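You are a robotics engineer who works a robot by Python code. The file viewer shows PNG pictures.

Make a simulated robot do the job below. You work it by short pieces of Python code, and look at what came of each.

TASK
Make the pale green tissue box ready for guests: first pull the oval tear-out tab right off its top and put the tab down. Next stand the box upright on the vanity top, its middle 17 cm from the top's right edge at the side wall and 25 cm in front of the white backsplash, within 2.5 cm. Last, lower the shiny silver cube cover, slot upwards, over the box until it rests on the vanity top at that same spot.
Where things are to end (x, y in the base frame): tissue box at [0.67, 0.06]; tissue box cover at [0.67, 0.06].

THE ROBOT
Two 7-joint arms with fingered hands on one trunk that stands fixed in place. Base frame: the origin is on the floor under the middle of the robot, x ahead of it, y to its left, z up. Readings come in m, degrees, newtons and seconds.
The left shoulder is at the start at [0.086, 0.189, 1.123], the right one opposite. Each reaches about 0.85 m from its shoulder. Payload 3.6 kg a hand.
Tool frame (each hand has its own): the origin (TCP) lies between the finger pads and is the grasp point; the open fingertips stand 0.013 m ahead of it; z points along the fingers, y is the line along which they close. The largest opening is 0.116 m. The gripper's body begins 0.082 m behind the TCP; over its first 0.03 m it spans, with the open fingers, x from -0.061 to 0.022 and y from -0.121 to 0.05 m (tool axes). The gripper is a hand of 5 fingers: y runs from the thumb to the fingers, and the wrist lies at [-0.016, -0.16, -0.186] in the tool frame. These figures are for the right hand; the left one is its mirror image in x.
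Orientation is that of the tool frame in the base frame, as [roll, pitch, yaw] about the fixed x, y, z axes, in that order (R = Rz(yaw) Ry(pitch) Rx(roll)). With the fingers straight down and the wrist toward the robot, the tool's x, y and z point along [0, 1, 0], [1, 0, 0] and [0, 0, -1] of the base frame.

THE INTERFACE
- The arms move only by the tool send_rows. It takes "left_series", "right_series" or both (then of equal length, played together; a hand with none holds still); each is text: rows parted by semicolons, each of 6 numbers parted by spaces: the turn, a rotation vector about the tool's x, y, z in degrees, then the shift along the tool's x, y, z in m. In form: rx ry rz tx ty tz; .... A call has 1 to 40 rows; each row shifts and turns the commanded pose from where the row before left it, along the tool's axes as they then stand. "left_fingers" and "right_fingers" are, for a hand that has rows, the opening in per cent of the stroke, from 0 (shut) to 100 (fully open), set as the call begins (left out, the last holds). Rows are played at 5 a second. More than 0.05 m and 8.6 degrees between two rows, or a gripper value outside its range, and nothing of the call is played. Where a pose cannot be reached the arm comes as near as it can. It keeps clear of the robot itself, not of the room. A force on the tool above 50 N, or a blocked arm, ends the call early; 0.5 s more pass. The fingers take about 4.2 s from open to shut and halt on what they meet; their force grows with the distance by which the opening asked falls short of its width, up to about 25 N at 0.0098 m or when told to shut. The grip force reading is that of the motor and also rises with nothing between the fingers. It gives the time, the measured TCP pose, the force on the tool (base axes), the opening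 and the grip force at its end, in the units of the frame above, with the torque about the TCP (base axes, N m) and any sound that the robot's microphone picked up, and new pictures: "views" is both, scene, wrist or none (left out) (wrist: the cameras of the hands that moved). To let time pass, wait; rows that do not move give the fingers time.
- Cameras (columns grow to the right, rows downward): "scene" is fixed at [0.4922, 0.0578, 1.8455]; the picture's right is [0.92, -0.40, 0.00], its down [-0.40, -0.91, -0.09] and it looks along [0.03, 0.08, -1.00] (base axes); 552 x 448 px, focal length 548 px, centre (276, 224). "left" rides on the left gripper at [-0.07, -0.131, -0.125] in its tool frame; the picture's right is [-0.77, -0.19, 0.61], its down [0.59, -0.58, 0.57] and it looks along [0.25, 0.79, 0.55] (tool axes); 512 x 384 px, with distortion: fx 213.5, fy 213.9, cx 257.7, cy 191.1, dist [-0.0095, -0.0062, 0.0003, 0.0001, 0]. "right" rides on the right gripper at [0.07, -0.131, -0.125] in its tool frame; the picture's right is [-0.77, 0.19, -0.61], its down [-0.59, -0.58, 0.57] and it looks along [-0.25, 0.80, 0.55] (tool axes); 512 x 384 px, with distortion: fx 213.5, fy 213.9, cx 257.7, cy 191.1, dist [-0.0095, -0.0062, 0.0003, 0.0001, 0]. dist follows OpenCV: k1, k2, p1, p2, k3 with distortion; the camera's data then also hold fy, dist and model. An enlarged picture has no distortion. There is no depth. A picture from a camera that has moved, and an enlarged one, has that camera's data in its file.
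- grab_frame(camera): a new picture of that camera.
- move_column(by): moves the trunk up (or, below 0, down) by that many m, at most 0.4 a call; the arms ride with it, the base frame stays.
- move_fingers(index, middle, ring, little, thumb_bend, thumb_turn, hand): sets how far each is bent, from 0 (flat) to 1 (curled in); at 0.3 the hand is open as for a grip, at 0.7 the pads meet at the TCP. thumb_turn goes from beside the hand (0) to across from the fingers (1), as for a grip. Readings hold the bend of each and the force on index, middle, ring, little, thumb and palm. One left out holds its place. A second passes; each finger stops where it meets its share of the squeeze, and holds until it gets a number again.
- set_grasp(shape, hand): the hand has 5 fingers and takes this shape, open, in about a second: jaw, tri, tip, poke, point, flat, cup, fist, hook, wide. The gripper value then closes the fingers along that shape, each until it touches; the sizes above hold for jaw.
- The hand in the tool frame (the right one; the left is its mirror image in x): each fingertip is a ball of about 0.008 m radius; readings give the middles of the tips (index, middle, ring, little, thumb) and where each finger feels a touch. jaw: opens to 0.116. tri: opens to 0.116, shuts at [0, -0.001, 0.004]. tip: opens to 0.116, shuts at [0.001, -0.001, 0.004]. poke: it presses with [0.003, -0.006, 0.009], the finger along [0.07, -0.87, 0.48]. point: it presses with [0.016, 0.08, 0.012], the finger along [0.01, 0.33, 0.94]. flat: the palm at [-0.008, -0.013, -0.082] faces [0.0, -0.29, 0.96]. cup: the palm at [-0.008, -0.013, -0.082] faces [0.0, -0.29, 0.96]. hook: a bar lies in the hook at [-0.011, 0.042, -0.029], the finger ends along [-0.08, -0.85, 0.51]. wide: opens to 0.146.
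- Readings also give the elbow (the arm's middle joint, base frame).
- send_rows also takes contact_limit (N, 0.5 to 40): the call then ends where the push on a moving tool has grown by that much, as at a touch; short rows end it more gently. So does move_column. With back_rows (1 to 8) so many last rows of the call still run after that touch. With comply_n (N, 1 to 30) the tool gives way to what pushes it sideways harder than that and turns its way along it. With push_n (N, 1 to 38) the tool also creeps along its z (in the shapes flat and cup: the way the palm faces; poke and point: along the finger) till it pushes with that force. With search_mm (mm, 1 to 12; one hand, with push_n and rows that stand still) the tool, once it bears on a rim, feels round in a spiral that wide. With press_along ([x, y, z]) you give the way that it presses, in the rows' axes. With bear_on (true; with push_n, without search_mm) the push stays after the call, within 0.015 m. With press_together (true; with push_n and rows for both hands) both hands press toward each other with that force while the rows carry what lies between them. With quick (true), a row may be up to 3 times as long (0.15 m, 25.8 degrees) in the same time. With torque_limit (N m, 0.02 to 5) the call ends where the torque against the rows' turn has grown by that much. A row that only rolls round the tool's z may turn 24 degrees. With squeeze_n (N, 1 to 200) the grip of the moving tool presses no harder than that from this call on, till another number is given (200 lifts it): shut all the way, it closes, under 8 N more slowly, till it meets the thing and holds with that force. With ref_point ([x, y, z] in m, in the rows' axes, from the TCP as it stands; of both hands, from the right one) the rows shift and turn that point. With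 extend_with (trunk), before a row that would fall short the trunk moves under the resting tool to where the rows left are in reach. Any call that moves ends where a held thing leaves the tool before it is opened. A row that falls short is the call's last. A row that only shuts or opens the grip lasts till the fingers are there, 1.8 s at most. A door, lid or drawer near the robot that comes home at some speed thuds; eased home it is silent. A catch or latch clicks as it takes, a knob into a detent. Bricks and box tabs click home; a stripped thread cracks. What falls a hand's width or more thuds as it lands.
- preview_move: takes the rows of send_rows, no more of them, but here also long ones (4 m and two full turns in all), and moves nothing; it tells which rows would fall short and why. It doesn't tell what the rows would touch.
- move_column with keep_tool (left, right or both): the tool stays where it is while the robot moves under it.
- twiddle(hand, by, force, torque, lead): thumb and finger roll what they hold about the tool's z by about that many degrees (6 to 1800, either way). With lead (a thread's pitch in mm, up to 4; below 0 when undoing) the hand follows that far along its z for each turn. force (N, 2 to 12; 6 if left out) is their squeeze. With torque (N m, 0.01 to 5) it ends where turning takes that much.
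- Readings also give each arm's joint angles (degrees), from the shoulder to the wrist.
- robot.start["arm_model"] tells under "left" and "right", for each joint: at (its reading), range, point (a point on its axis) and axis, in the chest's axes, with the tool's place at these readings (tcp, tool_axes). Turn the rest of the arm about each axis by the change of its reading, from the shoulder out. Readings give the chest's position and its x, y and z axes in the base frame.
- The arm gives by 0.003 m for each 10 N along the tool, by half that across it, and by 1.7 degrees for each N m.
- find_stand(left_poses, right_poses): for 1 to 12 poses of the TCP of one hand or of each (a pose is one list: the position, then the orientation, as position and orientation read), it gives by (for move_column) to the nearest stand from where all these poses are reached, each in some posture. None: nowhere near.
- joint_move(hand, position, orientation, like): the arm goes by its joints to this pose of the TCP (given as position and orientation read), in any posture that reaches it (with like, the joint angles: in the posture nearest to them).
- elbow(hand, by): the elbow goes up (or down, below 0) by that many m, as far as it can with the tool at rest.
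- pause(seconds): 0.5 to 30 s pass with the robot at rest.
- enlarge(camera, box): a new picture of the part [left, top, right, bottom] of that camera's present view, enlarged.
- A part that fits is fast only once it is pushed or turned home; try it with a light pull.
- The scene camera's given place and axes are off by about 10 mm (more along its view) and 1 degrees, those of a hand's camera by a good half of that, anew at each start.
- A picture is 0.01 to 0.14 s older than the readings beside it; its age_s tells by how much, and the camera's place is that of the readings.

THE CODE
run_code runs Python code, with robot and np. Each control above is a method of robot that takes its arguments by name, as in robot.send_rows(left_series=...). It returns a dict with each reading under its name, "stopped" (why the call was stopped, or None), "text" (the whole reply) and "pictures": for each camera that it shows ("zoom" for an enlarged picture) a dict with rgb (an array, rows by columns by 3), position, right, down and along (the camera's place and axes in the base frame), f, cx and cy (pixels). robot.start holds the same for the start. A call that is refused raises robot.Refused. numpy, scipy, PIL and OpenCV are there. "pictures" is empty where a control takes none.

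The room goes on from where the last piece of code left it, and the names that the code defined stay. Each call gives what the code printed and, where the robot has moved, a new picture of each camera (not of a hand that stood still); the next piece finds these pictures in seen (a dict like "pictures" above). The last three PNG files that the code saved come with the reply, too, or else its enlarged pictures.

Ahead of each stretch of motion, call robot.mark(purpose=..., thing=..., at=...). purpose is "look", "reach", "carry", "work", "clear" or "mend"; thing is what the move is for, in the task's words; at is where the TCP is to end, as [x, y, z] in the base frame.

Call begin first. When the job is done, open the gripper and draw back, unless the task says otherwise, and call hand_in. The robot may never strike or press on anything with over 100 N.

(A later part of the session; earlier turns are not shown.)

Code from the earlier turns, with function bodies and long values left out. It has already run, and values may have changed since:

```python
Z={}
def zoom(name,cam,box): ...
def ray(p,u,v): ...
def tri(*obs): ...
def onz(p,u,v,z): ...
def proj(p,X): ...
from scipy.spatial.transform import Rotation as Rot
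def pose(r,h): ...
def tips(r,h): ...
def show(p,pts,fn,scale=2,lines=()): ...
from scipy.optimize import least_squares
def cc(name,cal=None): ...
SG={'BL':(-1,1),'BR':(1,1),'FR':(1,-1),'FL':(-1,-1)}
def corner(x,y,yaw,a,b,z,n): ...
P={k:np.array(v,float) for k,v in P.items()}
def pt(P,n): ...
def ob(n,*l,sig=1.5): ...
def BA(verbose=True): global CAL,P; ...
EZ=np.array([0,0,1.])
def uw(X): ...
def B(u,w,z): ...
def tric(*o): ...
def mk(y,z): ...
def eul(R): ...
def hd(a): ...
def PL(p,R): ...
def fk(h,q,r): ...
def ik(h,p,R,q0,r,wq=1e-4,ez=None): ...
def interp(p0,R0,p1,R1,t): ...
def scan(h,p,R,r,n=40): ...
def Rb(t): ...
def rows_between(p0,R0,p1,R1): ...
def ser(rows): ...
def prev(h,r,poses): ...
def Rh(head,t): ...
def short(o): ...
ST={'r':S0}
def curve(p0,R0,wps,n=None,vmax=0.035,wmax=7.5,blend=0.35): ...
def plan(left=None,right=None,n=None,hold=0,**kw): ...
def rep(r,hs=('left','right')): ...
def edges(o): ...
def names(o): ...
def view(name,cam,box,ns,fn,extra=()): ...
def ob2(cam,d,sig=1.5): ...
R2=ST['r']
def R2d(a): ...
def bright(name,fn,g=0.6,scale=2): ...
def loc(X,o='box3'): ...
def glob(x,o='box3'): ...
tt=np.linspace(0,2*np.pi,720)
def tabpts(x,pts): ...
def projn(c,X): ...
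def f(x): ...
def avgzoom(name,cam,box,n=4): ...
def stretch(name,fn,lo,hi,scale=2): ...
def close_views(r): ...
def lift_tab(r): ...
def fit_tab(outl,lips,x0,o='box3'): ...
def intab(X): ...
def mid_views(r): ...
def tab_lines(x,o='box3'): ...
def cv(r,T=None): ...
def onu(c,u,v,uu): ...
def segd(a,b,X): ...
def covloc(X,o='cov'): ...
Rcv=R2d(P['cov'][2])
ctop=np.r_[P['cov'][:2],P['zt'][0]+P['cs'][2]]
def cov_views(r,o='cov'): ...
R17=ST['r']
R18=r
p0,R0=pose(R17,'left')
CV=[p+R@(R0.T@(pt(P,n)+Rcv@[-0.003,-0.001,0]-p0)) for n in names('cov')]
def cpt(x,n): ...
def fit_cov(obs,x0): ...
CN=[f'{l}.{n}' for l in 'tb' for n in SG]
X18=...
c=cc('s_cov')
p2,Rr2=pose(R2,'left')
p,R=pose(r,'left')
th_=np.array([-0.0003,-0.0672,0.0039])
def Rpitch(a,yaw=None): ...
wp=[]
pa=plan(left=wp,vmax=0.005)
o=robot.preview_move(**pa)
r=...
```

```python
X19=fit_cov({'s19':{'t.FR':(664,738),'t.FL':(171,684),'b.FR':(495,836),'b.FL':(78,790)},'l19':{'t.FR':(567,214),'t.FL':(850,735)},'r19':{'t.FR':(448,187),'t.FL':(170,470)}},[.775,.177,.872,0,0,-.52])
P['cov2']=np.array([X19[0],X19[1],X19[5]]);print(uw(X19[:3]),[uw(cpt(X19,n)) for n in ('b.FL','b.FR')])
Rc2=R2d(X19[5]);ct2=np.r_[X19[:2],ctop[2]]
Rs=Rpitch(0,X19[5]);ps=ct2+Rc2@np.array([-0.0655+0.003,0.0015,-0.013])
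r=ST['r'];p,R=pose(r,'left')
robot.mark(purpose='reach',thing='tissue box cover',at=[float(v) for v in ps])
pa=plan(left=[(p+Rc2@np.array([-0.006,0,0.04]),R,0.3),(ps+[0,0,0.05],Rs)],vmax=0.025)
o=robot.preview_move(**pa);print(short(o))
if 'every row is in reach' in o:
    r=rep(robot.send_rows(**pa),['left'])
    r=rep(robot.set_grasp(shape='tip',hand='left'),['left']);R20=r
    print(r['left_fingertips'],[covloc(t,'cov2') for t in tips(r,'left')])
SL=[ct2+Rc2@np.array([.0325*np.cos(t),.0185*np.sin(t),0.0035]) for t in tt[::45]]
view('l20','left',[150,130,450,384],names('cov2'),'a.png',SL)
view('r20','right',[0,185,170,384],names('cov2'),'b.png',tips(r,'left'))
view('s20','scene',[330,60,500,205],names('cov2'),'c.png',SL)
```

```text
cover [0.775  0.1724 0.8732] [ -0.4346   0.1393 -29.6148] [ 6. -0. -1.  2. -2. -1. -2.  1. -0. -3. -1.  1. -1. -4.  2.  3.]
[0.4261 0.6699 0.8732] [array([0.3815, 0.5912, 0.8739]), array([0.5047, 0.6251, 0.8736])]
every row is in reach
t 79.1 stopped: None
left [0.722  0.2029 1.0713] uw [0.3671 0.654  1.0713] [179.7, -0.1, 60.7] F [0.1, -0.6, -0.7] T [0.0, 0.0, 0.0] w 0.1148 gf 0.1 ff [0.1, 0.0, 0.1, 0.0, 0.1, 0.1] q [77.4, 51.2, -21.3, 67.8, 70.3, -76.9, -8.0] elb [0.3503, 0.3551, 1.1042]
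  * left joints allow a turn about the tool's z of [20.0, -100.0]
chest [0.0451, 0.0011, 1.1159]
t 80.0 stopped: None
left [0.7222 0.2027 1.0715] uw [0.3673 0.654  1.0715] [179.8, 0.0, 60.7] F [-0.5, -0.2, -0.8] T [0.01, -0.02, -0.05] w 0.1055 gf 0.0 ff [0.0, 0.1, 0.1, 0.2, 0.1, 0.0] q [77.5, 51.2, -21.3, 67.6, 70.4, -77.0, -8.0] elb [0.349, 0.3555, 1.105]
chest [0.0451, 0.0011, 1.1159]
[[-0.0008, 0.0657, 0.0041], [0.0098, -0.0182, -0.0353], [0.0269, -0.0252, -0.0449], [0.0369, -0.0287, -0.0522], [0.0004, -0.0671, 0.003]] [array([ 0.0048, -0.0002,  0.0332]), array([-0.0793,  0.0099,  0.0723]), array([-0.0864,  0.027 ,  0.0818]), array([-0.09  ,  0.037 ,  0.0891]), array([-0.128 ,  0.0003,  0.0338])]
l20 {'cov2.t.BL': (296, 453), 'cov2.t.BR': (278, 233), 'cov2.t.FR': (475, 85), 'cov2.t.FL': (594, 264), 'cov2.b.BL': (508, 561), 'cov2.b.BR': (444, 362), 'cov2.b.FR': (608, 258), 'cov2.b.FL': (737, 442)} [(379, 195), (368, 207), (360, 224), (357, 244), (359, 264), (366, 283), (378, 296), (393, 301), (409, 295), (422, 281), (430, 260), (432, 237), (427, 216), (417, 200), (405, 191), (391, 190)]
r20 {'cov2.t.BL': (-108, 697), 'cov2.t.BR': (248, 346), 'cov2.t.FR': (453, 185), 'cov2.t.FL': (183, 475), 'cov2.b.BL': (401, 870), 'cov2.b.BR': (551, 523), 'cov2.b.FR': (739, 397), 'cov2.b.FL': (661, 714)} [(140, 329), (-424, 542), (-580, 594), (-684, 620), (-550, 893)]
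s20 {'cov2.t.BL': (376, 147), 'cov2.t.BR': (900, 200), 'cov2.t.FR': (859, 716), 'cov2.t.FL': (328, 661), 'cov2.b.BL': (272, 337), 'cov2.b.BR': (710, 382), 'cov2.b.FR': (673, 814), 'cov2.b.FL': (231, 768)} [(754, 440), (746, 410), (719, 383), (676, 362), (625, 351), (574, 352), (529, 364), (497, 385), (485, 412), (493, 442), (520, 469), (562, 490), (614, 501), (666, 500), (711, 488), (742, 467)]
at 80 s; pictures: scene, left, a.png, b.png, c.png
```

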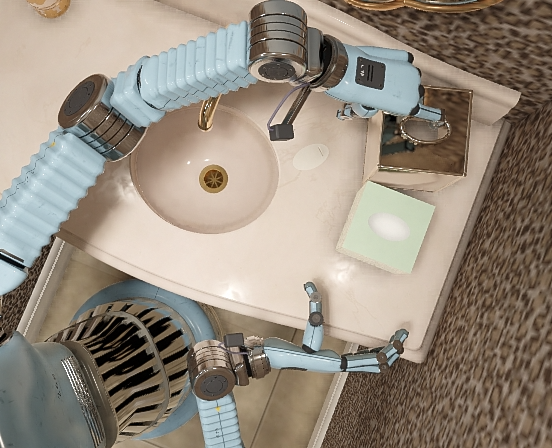

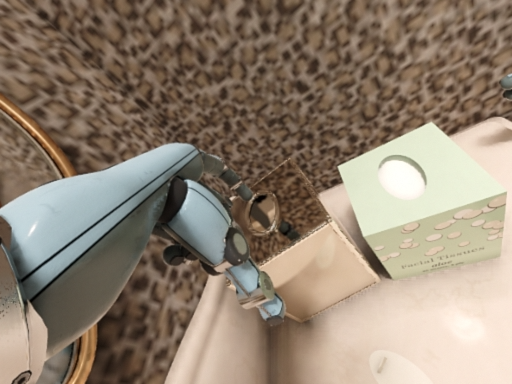

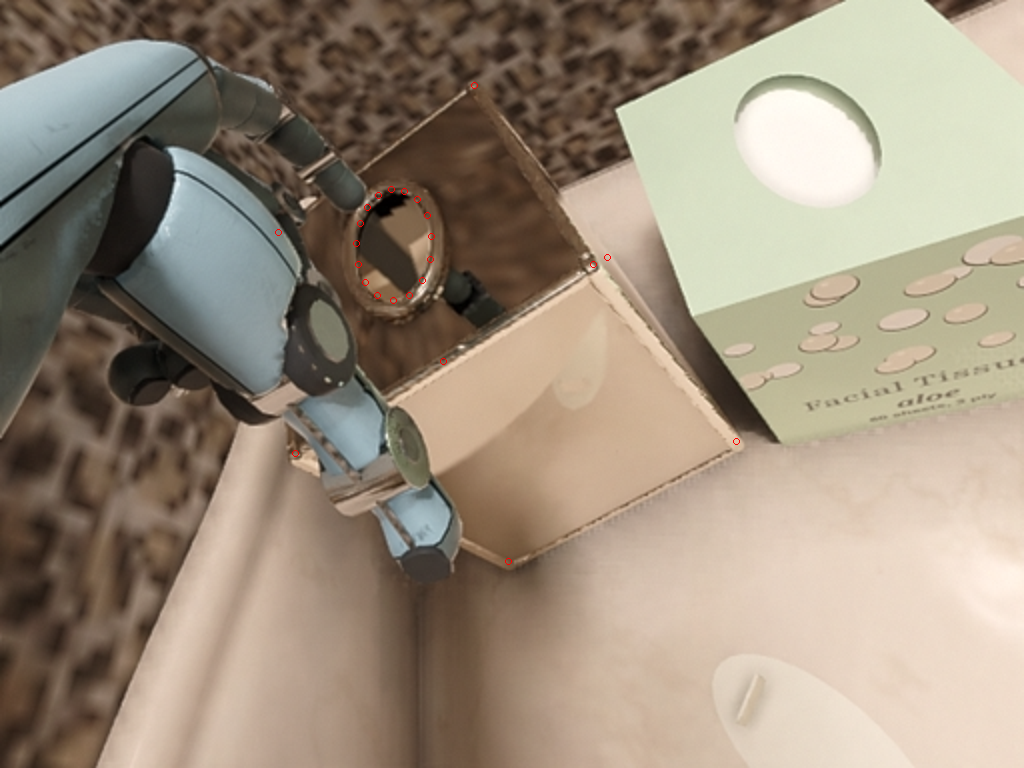

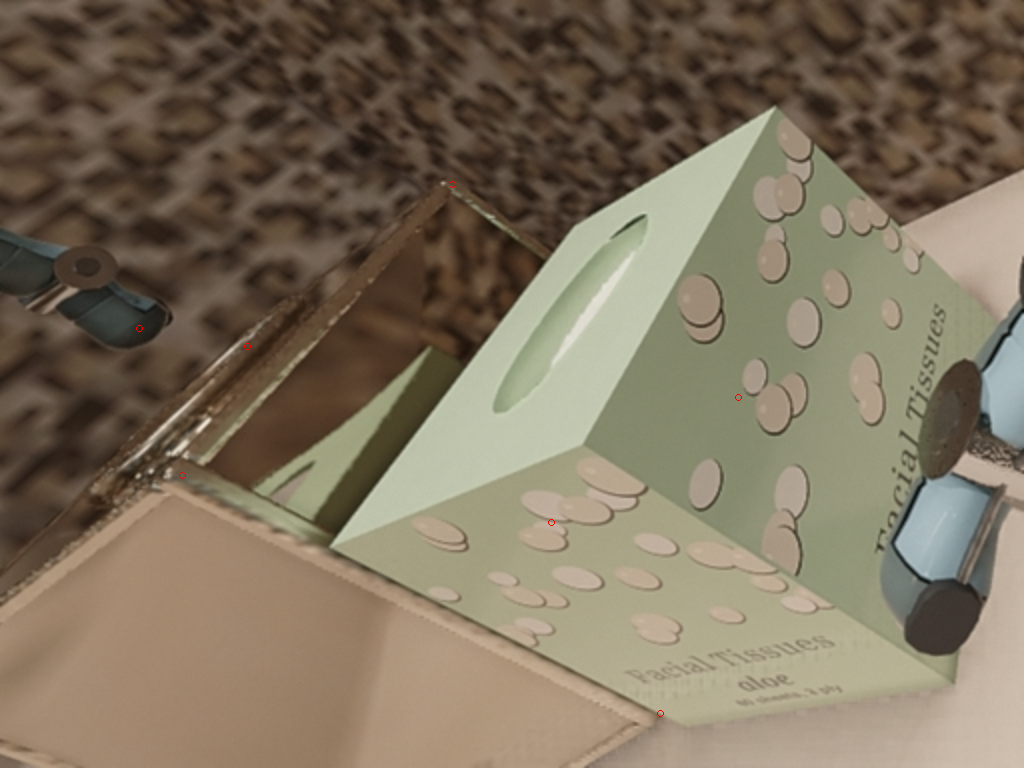

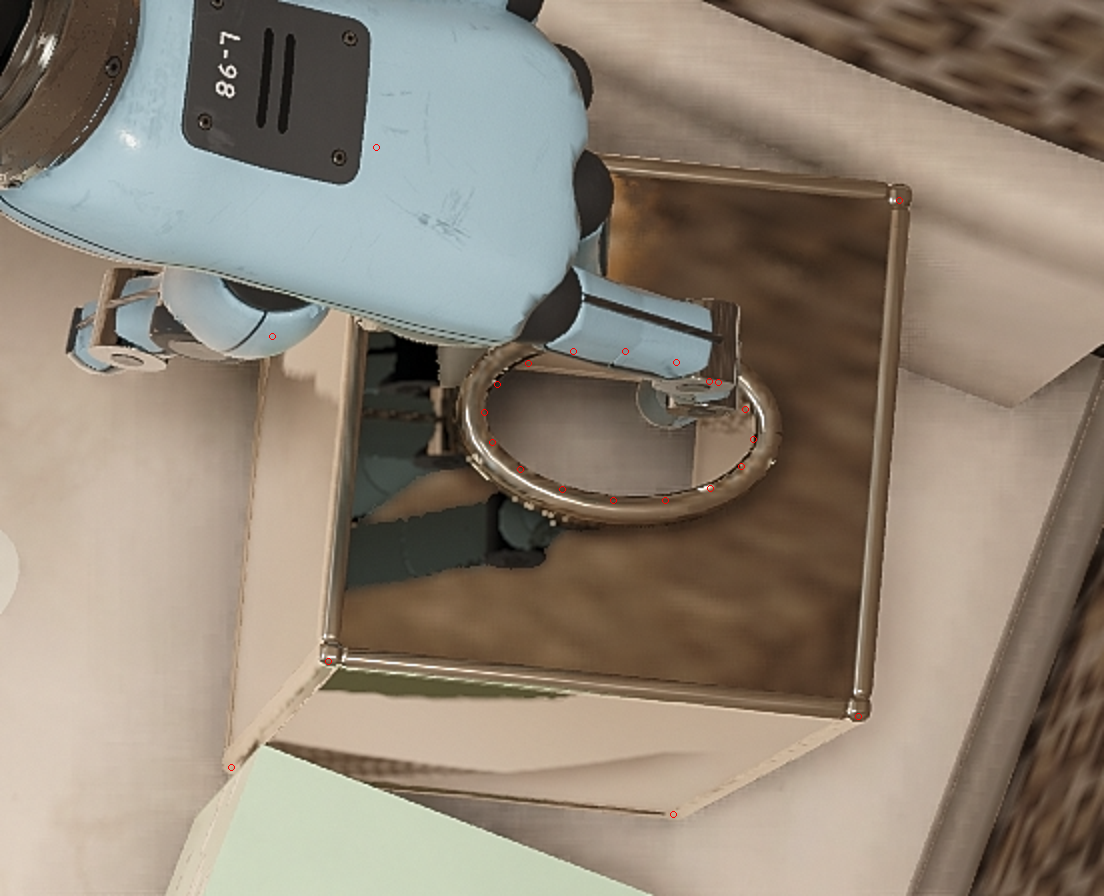

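```python
ps=ct2+Rc2@np.array([-0.0625,0.0025,-0.013])
r=rep(robot.send_rows(**plan(left=[(ps,Rs)],vmax=0.008),left_fingers=52,contact_limit=4,squeeze_n=16),['left']);R21=r
print(r['left_fingertips'],[covloc(t,'cov2') for t in tips(r,'left')])
def slot_views(r,pts=None):
    pts=pts if pts is not None else [pt(P,n) for n in names('cov2')]
    view('l20','left',[130,90,430,350],[],'a.png',pts)
    view('r20','right',[0,185,170,384],[],'b.png',list(tips(r,'left')[[0,4]])+pts)
    view('s20','scene',[330,60,500,205],[],'c.png',pts)
slot_views(r)
```

```text
t 82.9 stopped: None
left [0.7223 0.2042 1.0228] uw [0.3664 0.6551 1.0228] [179.6, 0.0, 60.5] F [-0.5, 0.7, 2.5] T [0.04, -0.01, 0.02] w 0.0608 gf 0.1 ff [0.0, 3.6, 0.0, 0.1, 0.0, 0.1] q [71.2, 51.6, -22.3, 71.2, 70.3, -71.8, -7.8] elb [0.3383, 0.3683, 1.073]
  * left_touch [None, [0.0117, -0.0011, -0.0141], None, None, None]
  * left joints allow a turn about the tool's z of [30.0, -100.0]
chest [0.0448, 0.0009, 1.1156]
[[-0.0008, 0.038, 0.0049], [0.0087, -0.021, -0.041], [0.025, -0.026, -0.051], [0.0367, -0.0291, -0.06], [-0.0003, -0.0397, 0.0053]] [array([-0.0235,  0.0009, -0.0163]), array([-0.0828,  0.0102,  0.0292]), array([-0.0879,  0.0265,  0.0391]), array([-0.0911,  0.0382,  0.0481]), array([-0.1012,  0.0012, -0.0172])]
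l20 {} [(262, 512), (277, 294), (482, 128), (584, 289), (522, 646), (467, 442), (638, 329), (765, 513)]
r20 {} [(213, 482), (-57, 794), (-105, 696), (249, 346), (454, 185), (185, 475), (402, 870), (552, 523), (739, 397), (661, 714)]
s20 {} [(376, 147), (900, 200), (859, 716), (328, 661), (272, 337), (710, 382), (673, 814), (231, 768)]
at 83 s; pictures: scene, left, a.png, b.png, c.png
```

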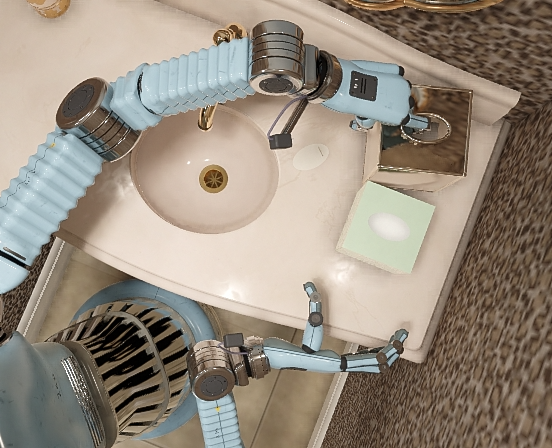

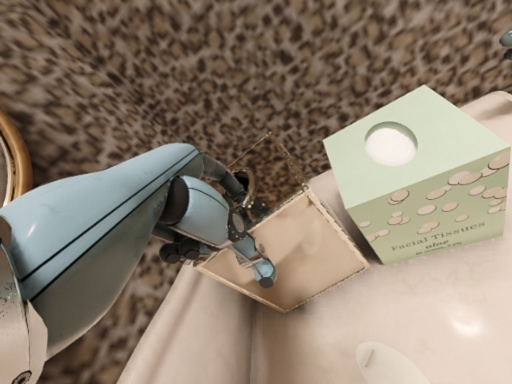

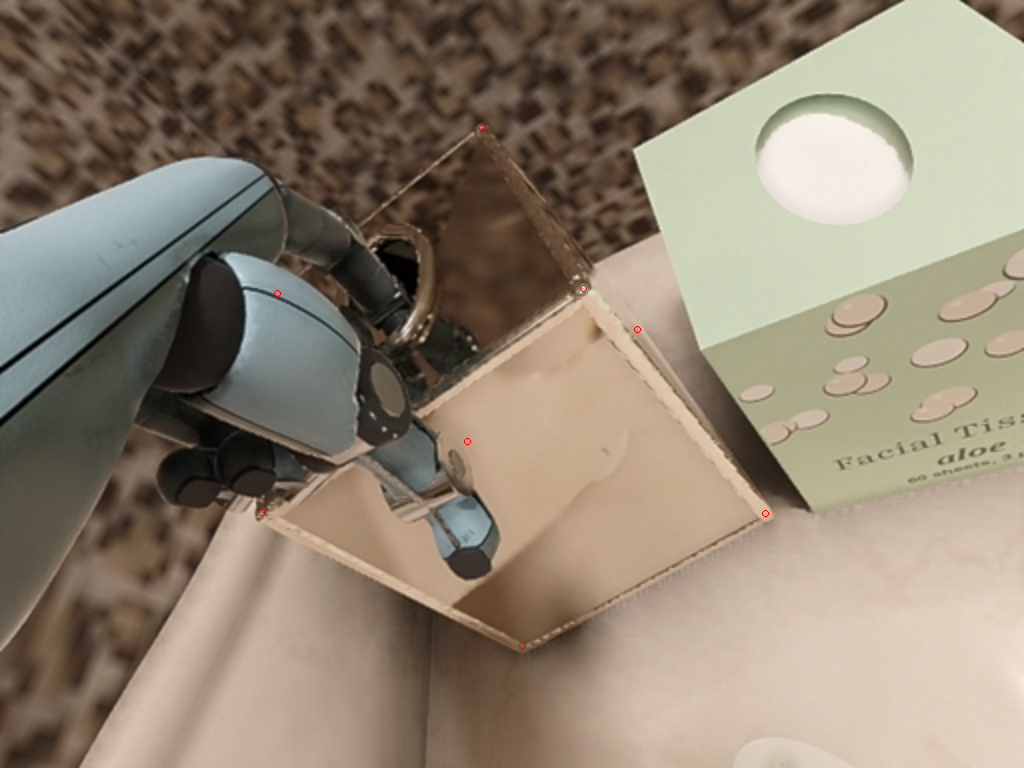

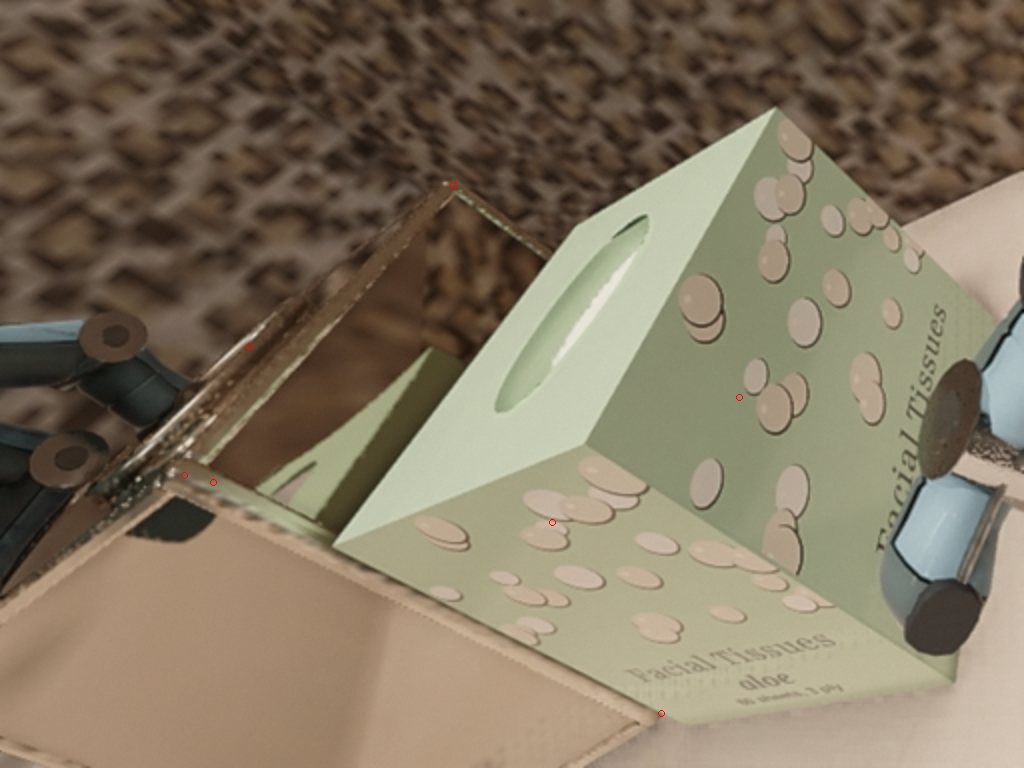

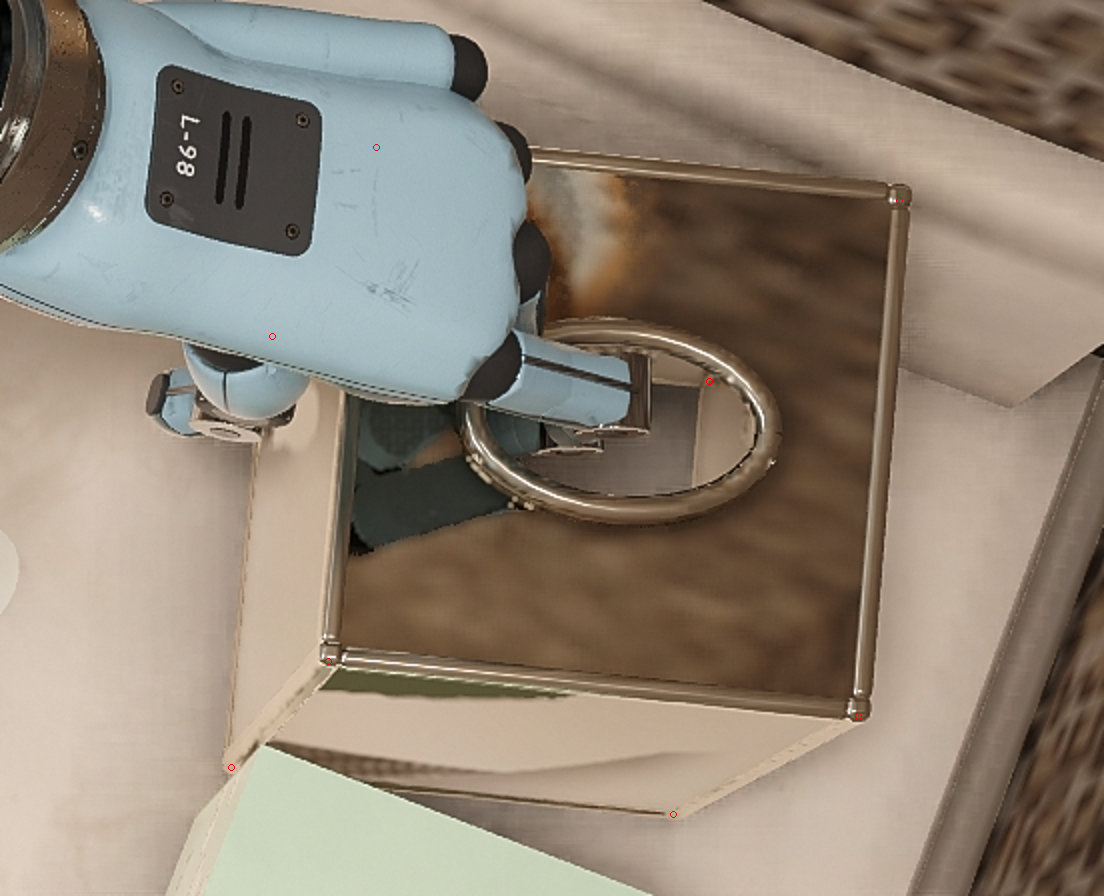

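```python
r=rep(robot.send_rows(left_series=ser([[0,0,0,0,0,-0.001]]*2+[[0]*6]*10),left_fingers=0,squeeze_n=16),['left']);R22=r
print(r['left_bend'],r['left_fingertips'],[covloc(t,'cov2') for t in tips(r,'left')])
slot_views(r)
```

```text
t 85.4 stopped: None
left [0.7224 0.2044 1.0229] uw [0.3663 0.6553 1.0229] [179.8, 0.1, 60.5] F [-0.5, -0.4, 1.5] T [-0.01, -0.01, -0.03] w 0.0292 gf 0.0 ff [0.3, 2.4, 0.0, 0.0, 0.1, 0.0] q [71.4, 51.5, -22.4, 71.1, 70.4, -72.0, -7.8] elb [0.3408, 0.3681, 1.0784]
  * left_mean force [-0.07, -0.03, 1.58]
  * left_touch [None, [0.0085, -0.0051, -0.0152], None, None, None]
  * right_mean force [0.04, -0.31, 0.0]
  * left joints allow a turn about the tool's z of [30.0, -100.0]
chest [0.045, 0.0011, 1.1155]
[0.58, 0.92, 0.95, 0.96, 0.61, 1.0] [[0.0011, 0.0244, 0.0047], [0.0096, -0.0194, -0.0417], [0.025, -0.026, -0.051], [0.0367, -0.0291, -0.06], [-0.0009, -0.0179, 0.004]] [array([-0.0371,  0.0029, -0.0162]), array([-0.0811,  0.0114,  0.03  ]), array([-0.0878,  0.0268,  0.0393]), array([-0.0909,  0.0385,  0.0483]), array([-0.0794,  0.0009, -0.0156])]
l20 {} [(267, 514), (280, 294), (486, 128), (591, 289), (526, 646), (469, 442), (641, 329), (770, 513)]
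r20 {} [(170, 527), (29, 683), (-109, 698), (247, 346), (452, 185), (182, 476), (400, 871), (551, 523), (738, 397), (660, 714)]
s20 {} [(376, 147), (900, 200), (859, 716), (328, 661), (272, 337), (710, 382), (673, 814), (231, 768)]
at 87 s; pictures: scene, left, a.png, b.png, c.png
```

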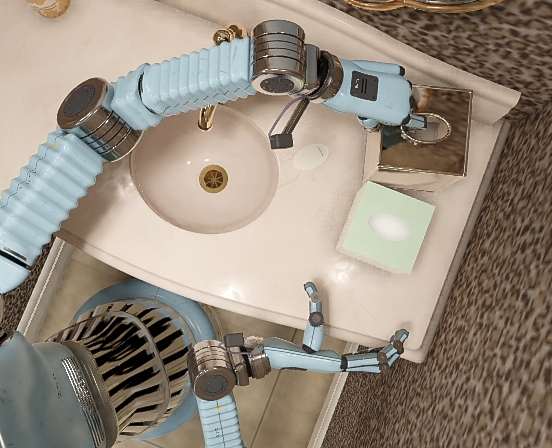

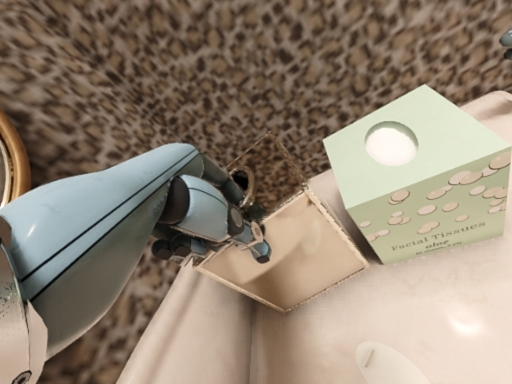

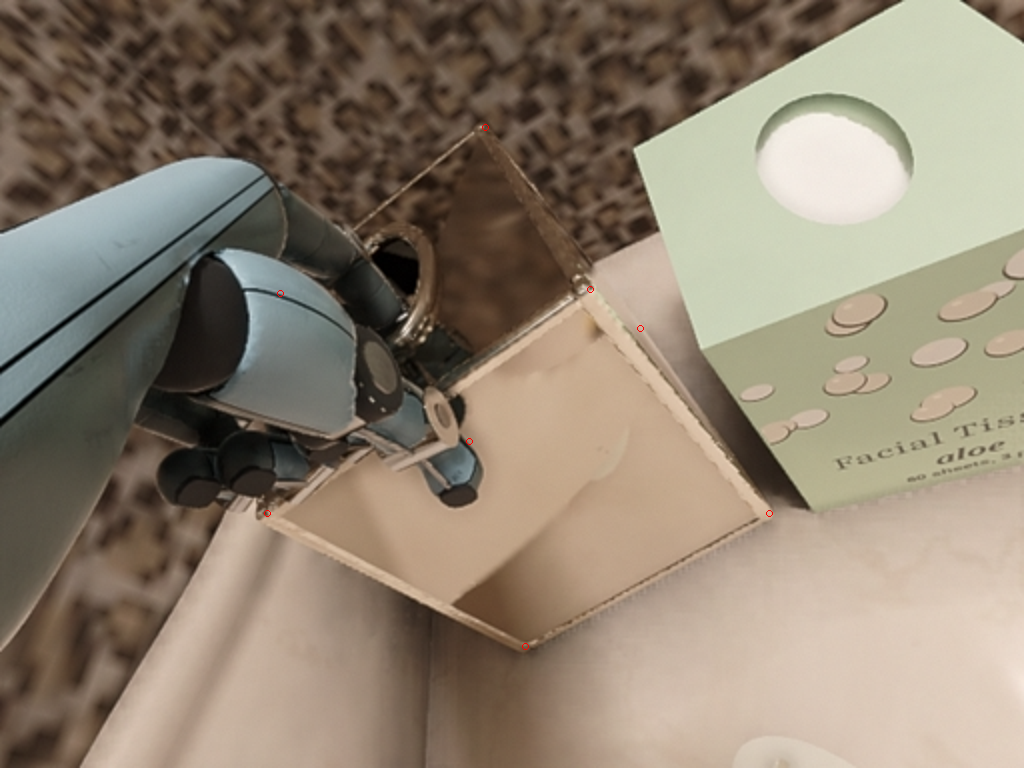

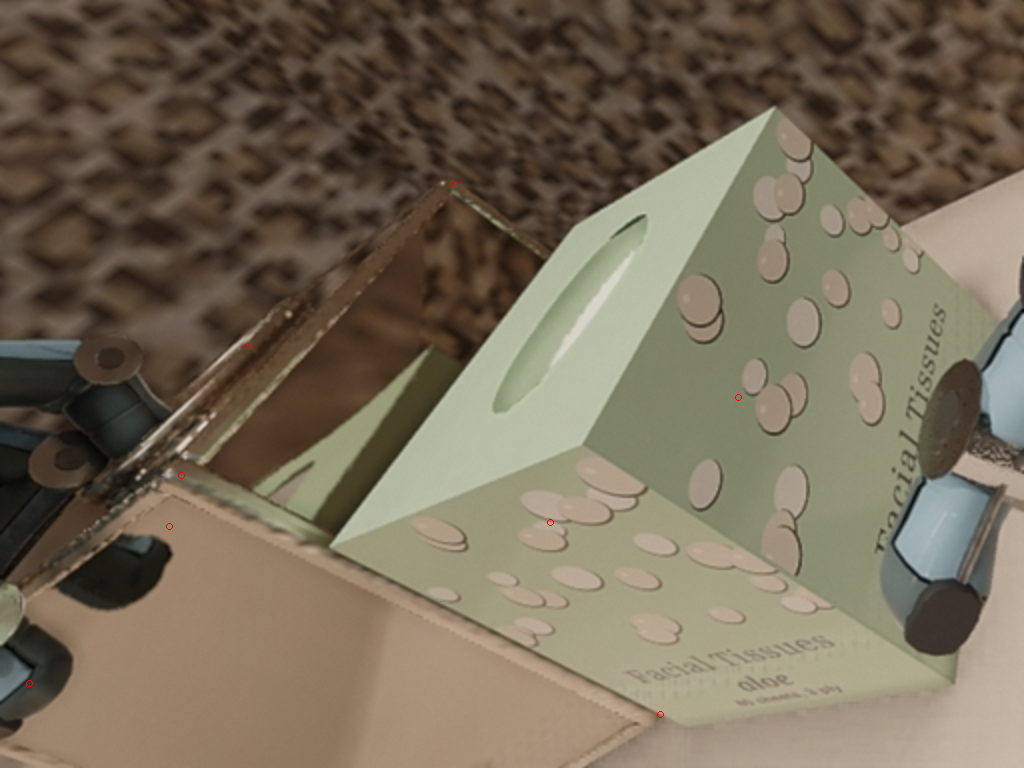

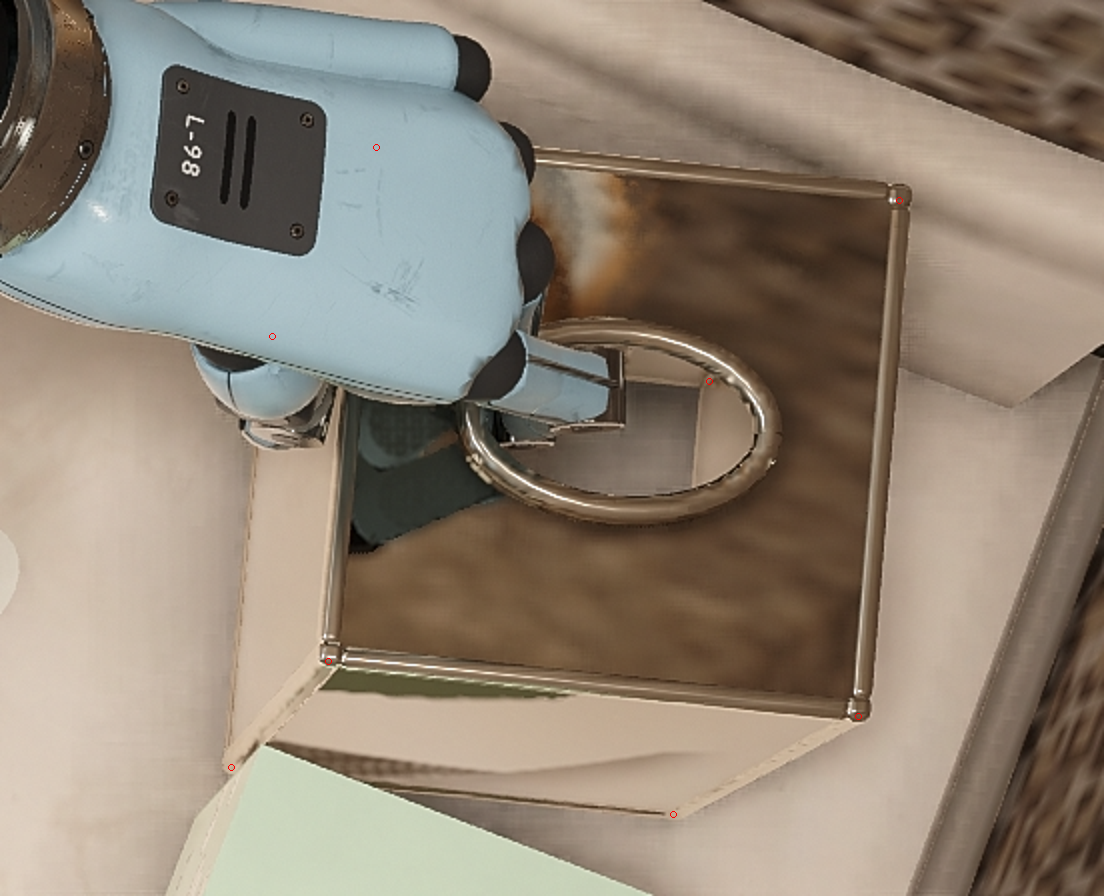

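```python
r=rep(robot.pause(seconds=0.5),['left']);R22=r
print(r['left_bend'],r['left_fingertips'],[covloc(t,'cov2') for t in tips(r,'left')])
```

```text
t 89.2 stopped: None
left [0.7226 0.205  1.0225] uw [0.366  0.6559 1.0225] [179.9, 0.1, 60.5] F [0.6, -1.1, -0.5] T [0.05, 0.04, 0.0] w 0.0268 gf 16.0 ff [3.8, 0.1, 0.0, 0.0, 4.5, 0.1] q [71.3, 51.5, -22.4, 71.0, 70.4, -72.0, -7.8] elb [0.3412, 0.3669, 1.0771]
  * left_mean force [0.76, -0.3, -0.12]
  * left_touch [[0.0001, 0.0287, -0.0097], None, None, None, [-0.0005, -0.0069, -0.0192]]
  * right_mean force [0.14, -0.03, 0.22]
chest [0.0467, -0.0006, 1.1162]
[0.62, 0.95, 0.98, 1.0, 0.6, 1.0] [[-0.001, 0.0198, 0.0032], [0.0098, -0.0197, -0.0471], [0.0256, -0.0269, -0.0579], [0.037, -0.0282, -0.0662], [-0.0031, -0.015, 0.0013]] [array([-0.0419,  0.0015, -0.0151]), array([-0.0815,  0.0123,  0.0351]), array([-0.0887,  0.0281,  0.0458]), array([-0.0901,  0.0395,  0.0541]), array([-0.0767, -0.0007, -0.0133])]
at 89 s; pictures: scene
```

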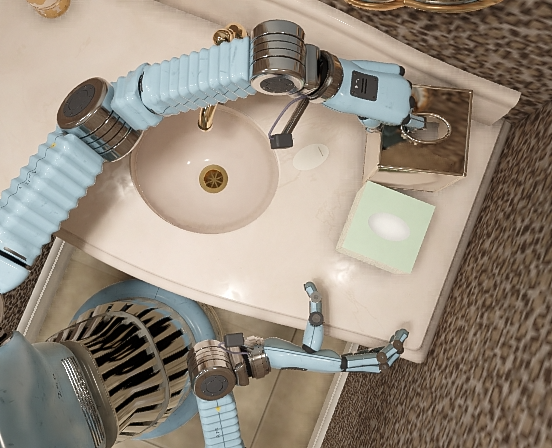

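```python
p,R=pose(R22,'left');pts=[pt(P,n) for n in names('cov2')]+[p+R@np.array([-0.0005,-0.0069,-0.0192])]+list(tips(R22,'left')[[0,4]])
view('l22','left',[190,160,310,280],[],'a.png',pts)
view('r22','right',[0,255,80,335],[],'b.png',pts)
view('s22','scene',[355,95,435,160],[],'c.png',pts)
```

```text
l22 {} [(158, 675), (191, 189), (645, -177), (873, 179), (733, 968), (610, 517), (988, 268), (1271, 675), (446, 454), (521, 398), (564, 559)]
r22 {} [(-273, 1086), (607, 220), (1113, -178), (445, 539), (984, 1514), (1357, 656), (1819, 346), (1627, 1128), (-61, 851), (381, 693), (81, 1006)]
s22 {} [(435, -155), (1603, -37), (1510, 1114), (328, 991), (203, 268), (1178, 367), (1097, 1333), (111, 1229), (352, 375), (557, 458), (245, 441)]
at 89 s; pictures: a.png, b.png, c.png
```

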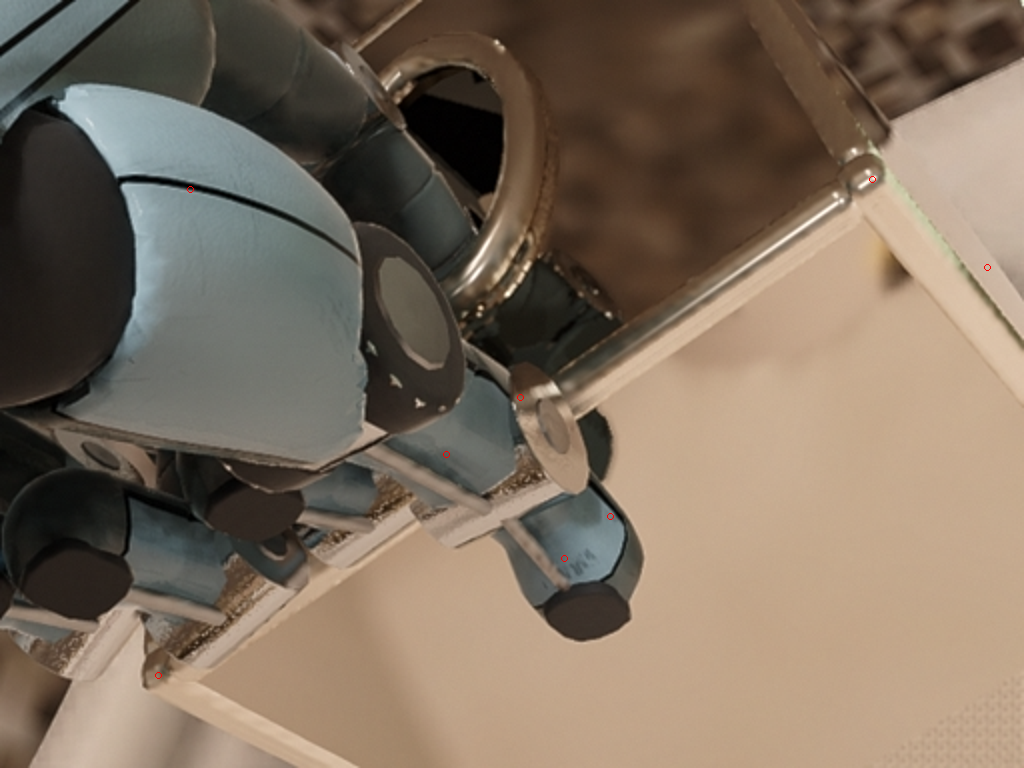

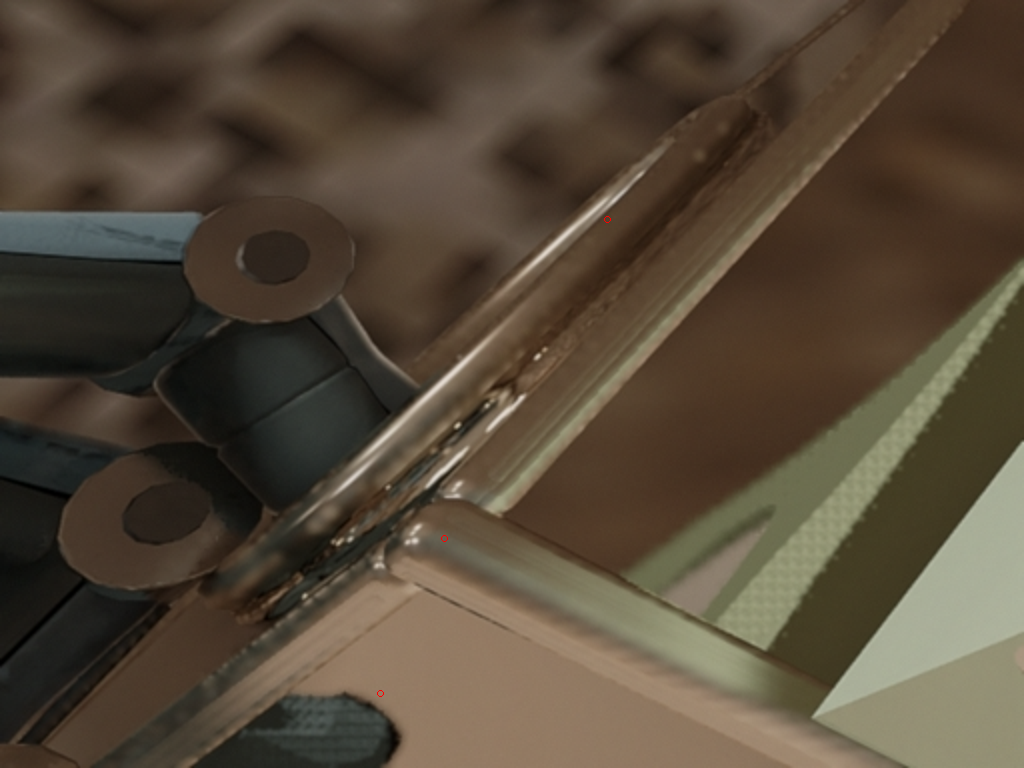

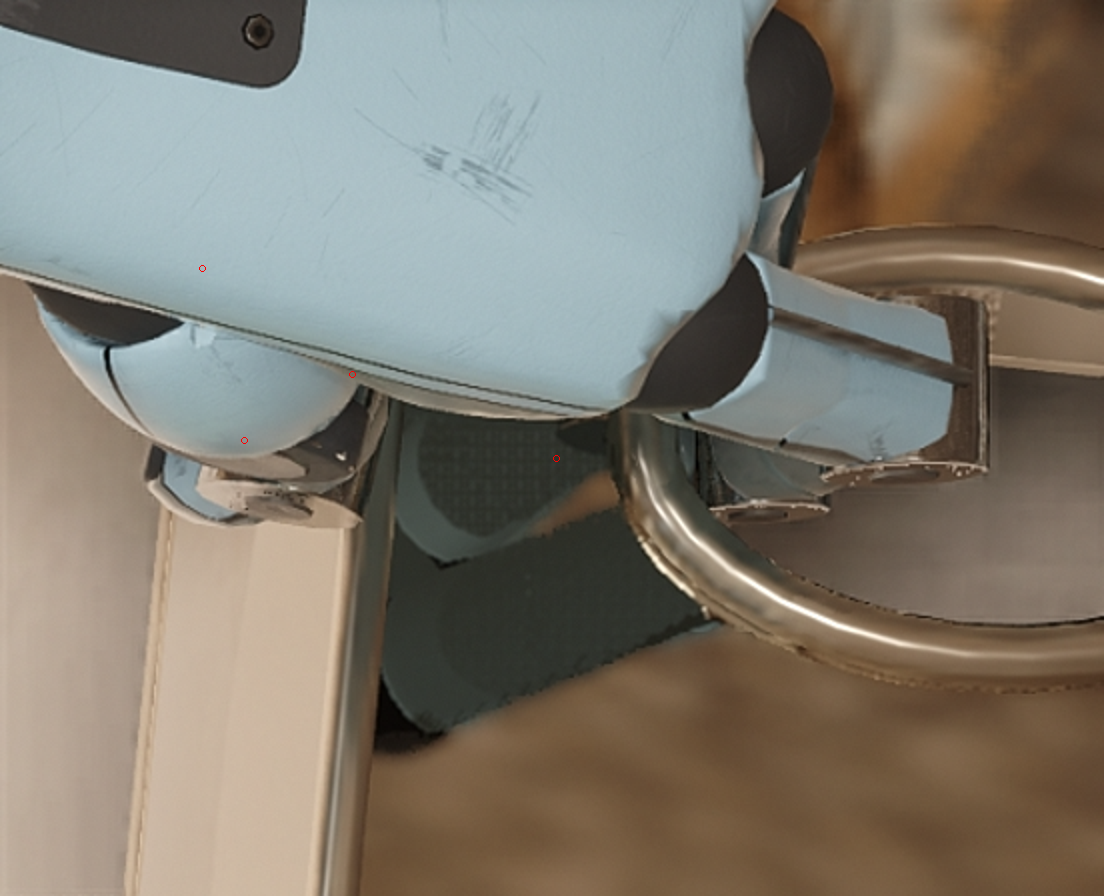

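```python
r=ST['r'];p,R=pose(r,'left');piv=np.array([0,0.0287,-0.0097])
Rk=Rpitch(-9,X19[5]);pk=p+R@piv-Rk@piv
robot.mark(purpose='carry',thing='tissue box cover',at=[0.63,0.103,1.02])
r=rep(robot.send_rows(**plan(left=[(pk+[0,0,0.003],Rk,0.25),(pk+[0,0,0.022],Rk)],vmax=0.006,wmax=2.5,hold=2),squeeze_n=25),['left']);R23=r
print(r['left_bend'],r['left_fingertips'])
slot_views(r,[pt(P,n)+[0,0,0.018] for n in names('cov2')])
```

```text
t 92.4 stopped: None
left [0.7243 0.204  1.0402] uw [0.3679 0.6564 1.0402] [171.5, 0.2, 60.2] F [-0.3, -0.2, -6.8] T [0.2, 0.41, 0.0] w 0.0066 gf 24.9 ff [22.9, 0.0, 0.1, 0.0, 21.0, 0.0] q [66.0, 53.1, -17.8, 77.6, 71.0, -65.6, -7.2] elb [0.3232, 0.3792, 1.0614]
  * left_mean force [0.02, -0.07, -6.89]
  * left_touch [[0.0009, 0.0258, -0.0111], None, None, None, [-0.0014, -0.0041, 0.0037]]
  * right_mean force [-0.05, -0.28, -0.04]
  * left joints allow a turn about the tool's z of [30.0, -110.0]
chest [0.0471, -0.0003, 1.1162]
[0.68, 0.99, 1.0, 1.0, 0.68, 1.0] [[-0.001, 0.0109, 0.0033], [0.0091, -0.0168, -0.054], [0.0259, -0.0251, -0.0646], [0.0383, -0.0275, -0.0726], [-0.0017, -0.0108, 0.0042]]
l20 {} [(266, 511), (306, 316), (508, 158), (589, 286), (538, 698), (492, 485), (670, 371), (802, 560)]
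r20 {} [(57, 529), (-8, 616), (-198, 672), (199, 321), (407, 154), (98, 438), (346, 857), (516, 506), (706, 377), (611, 694)]
s20 {} [(391, 122), (926, 175), (884, 703), (342, 647), (282, 319), (728, 364), (690, 805), (240, 758)]
at 92 s; pictures: scene, left, a.png, b.png, c.png
```

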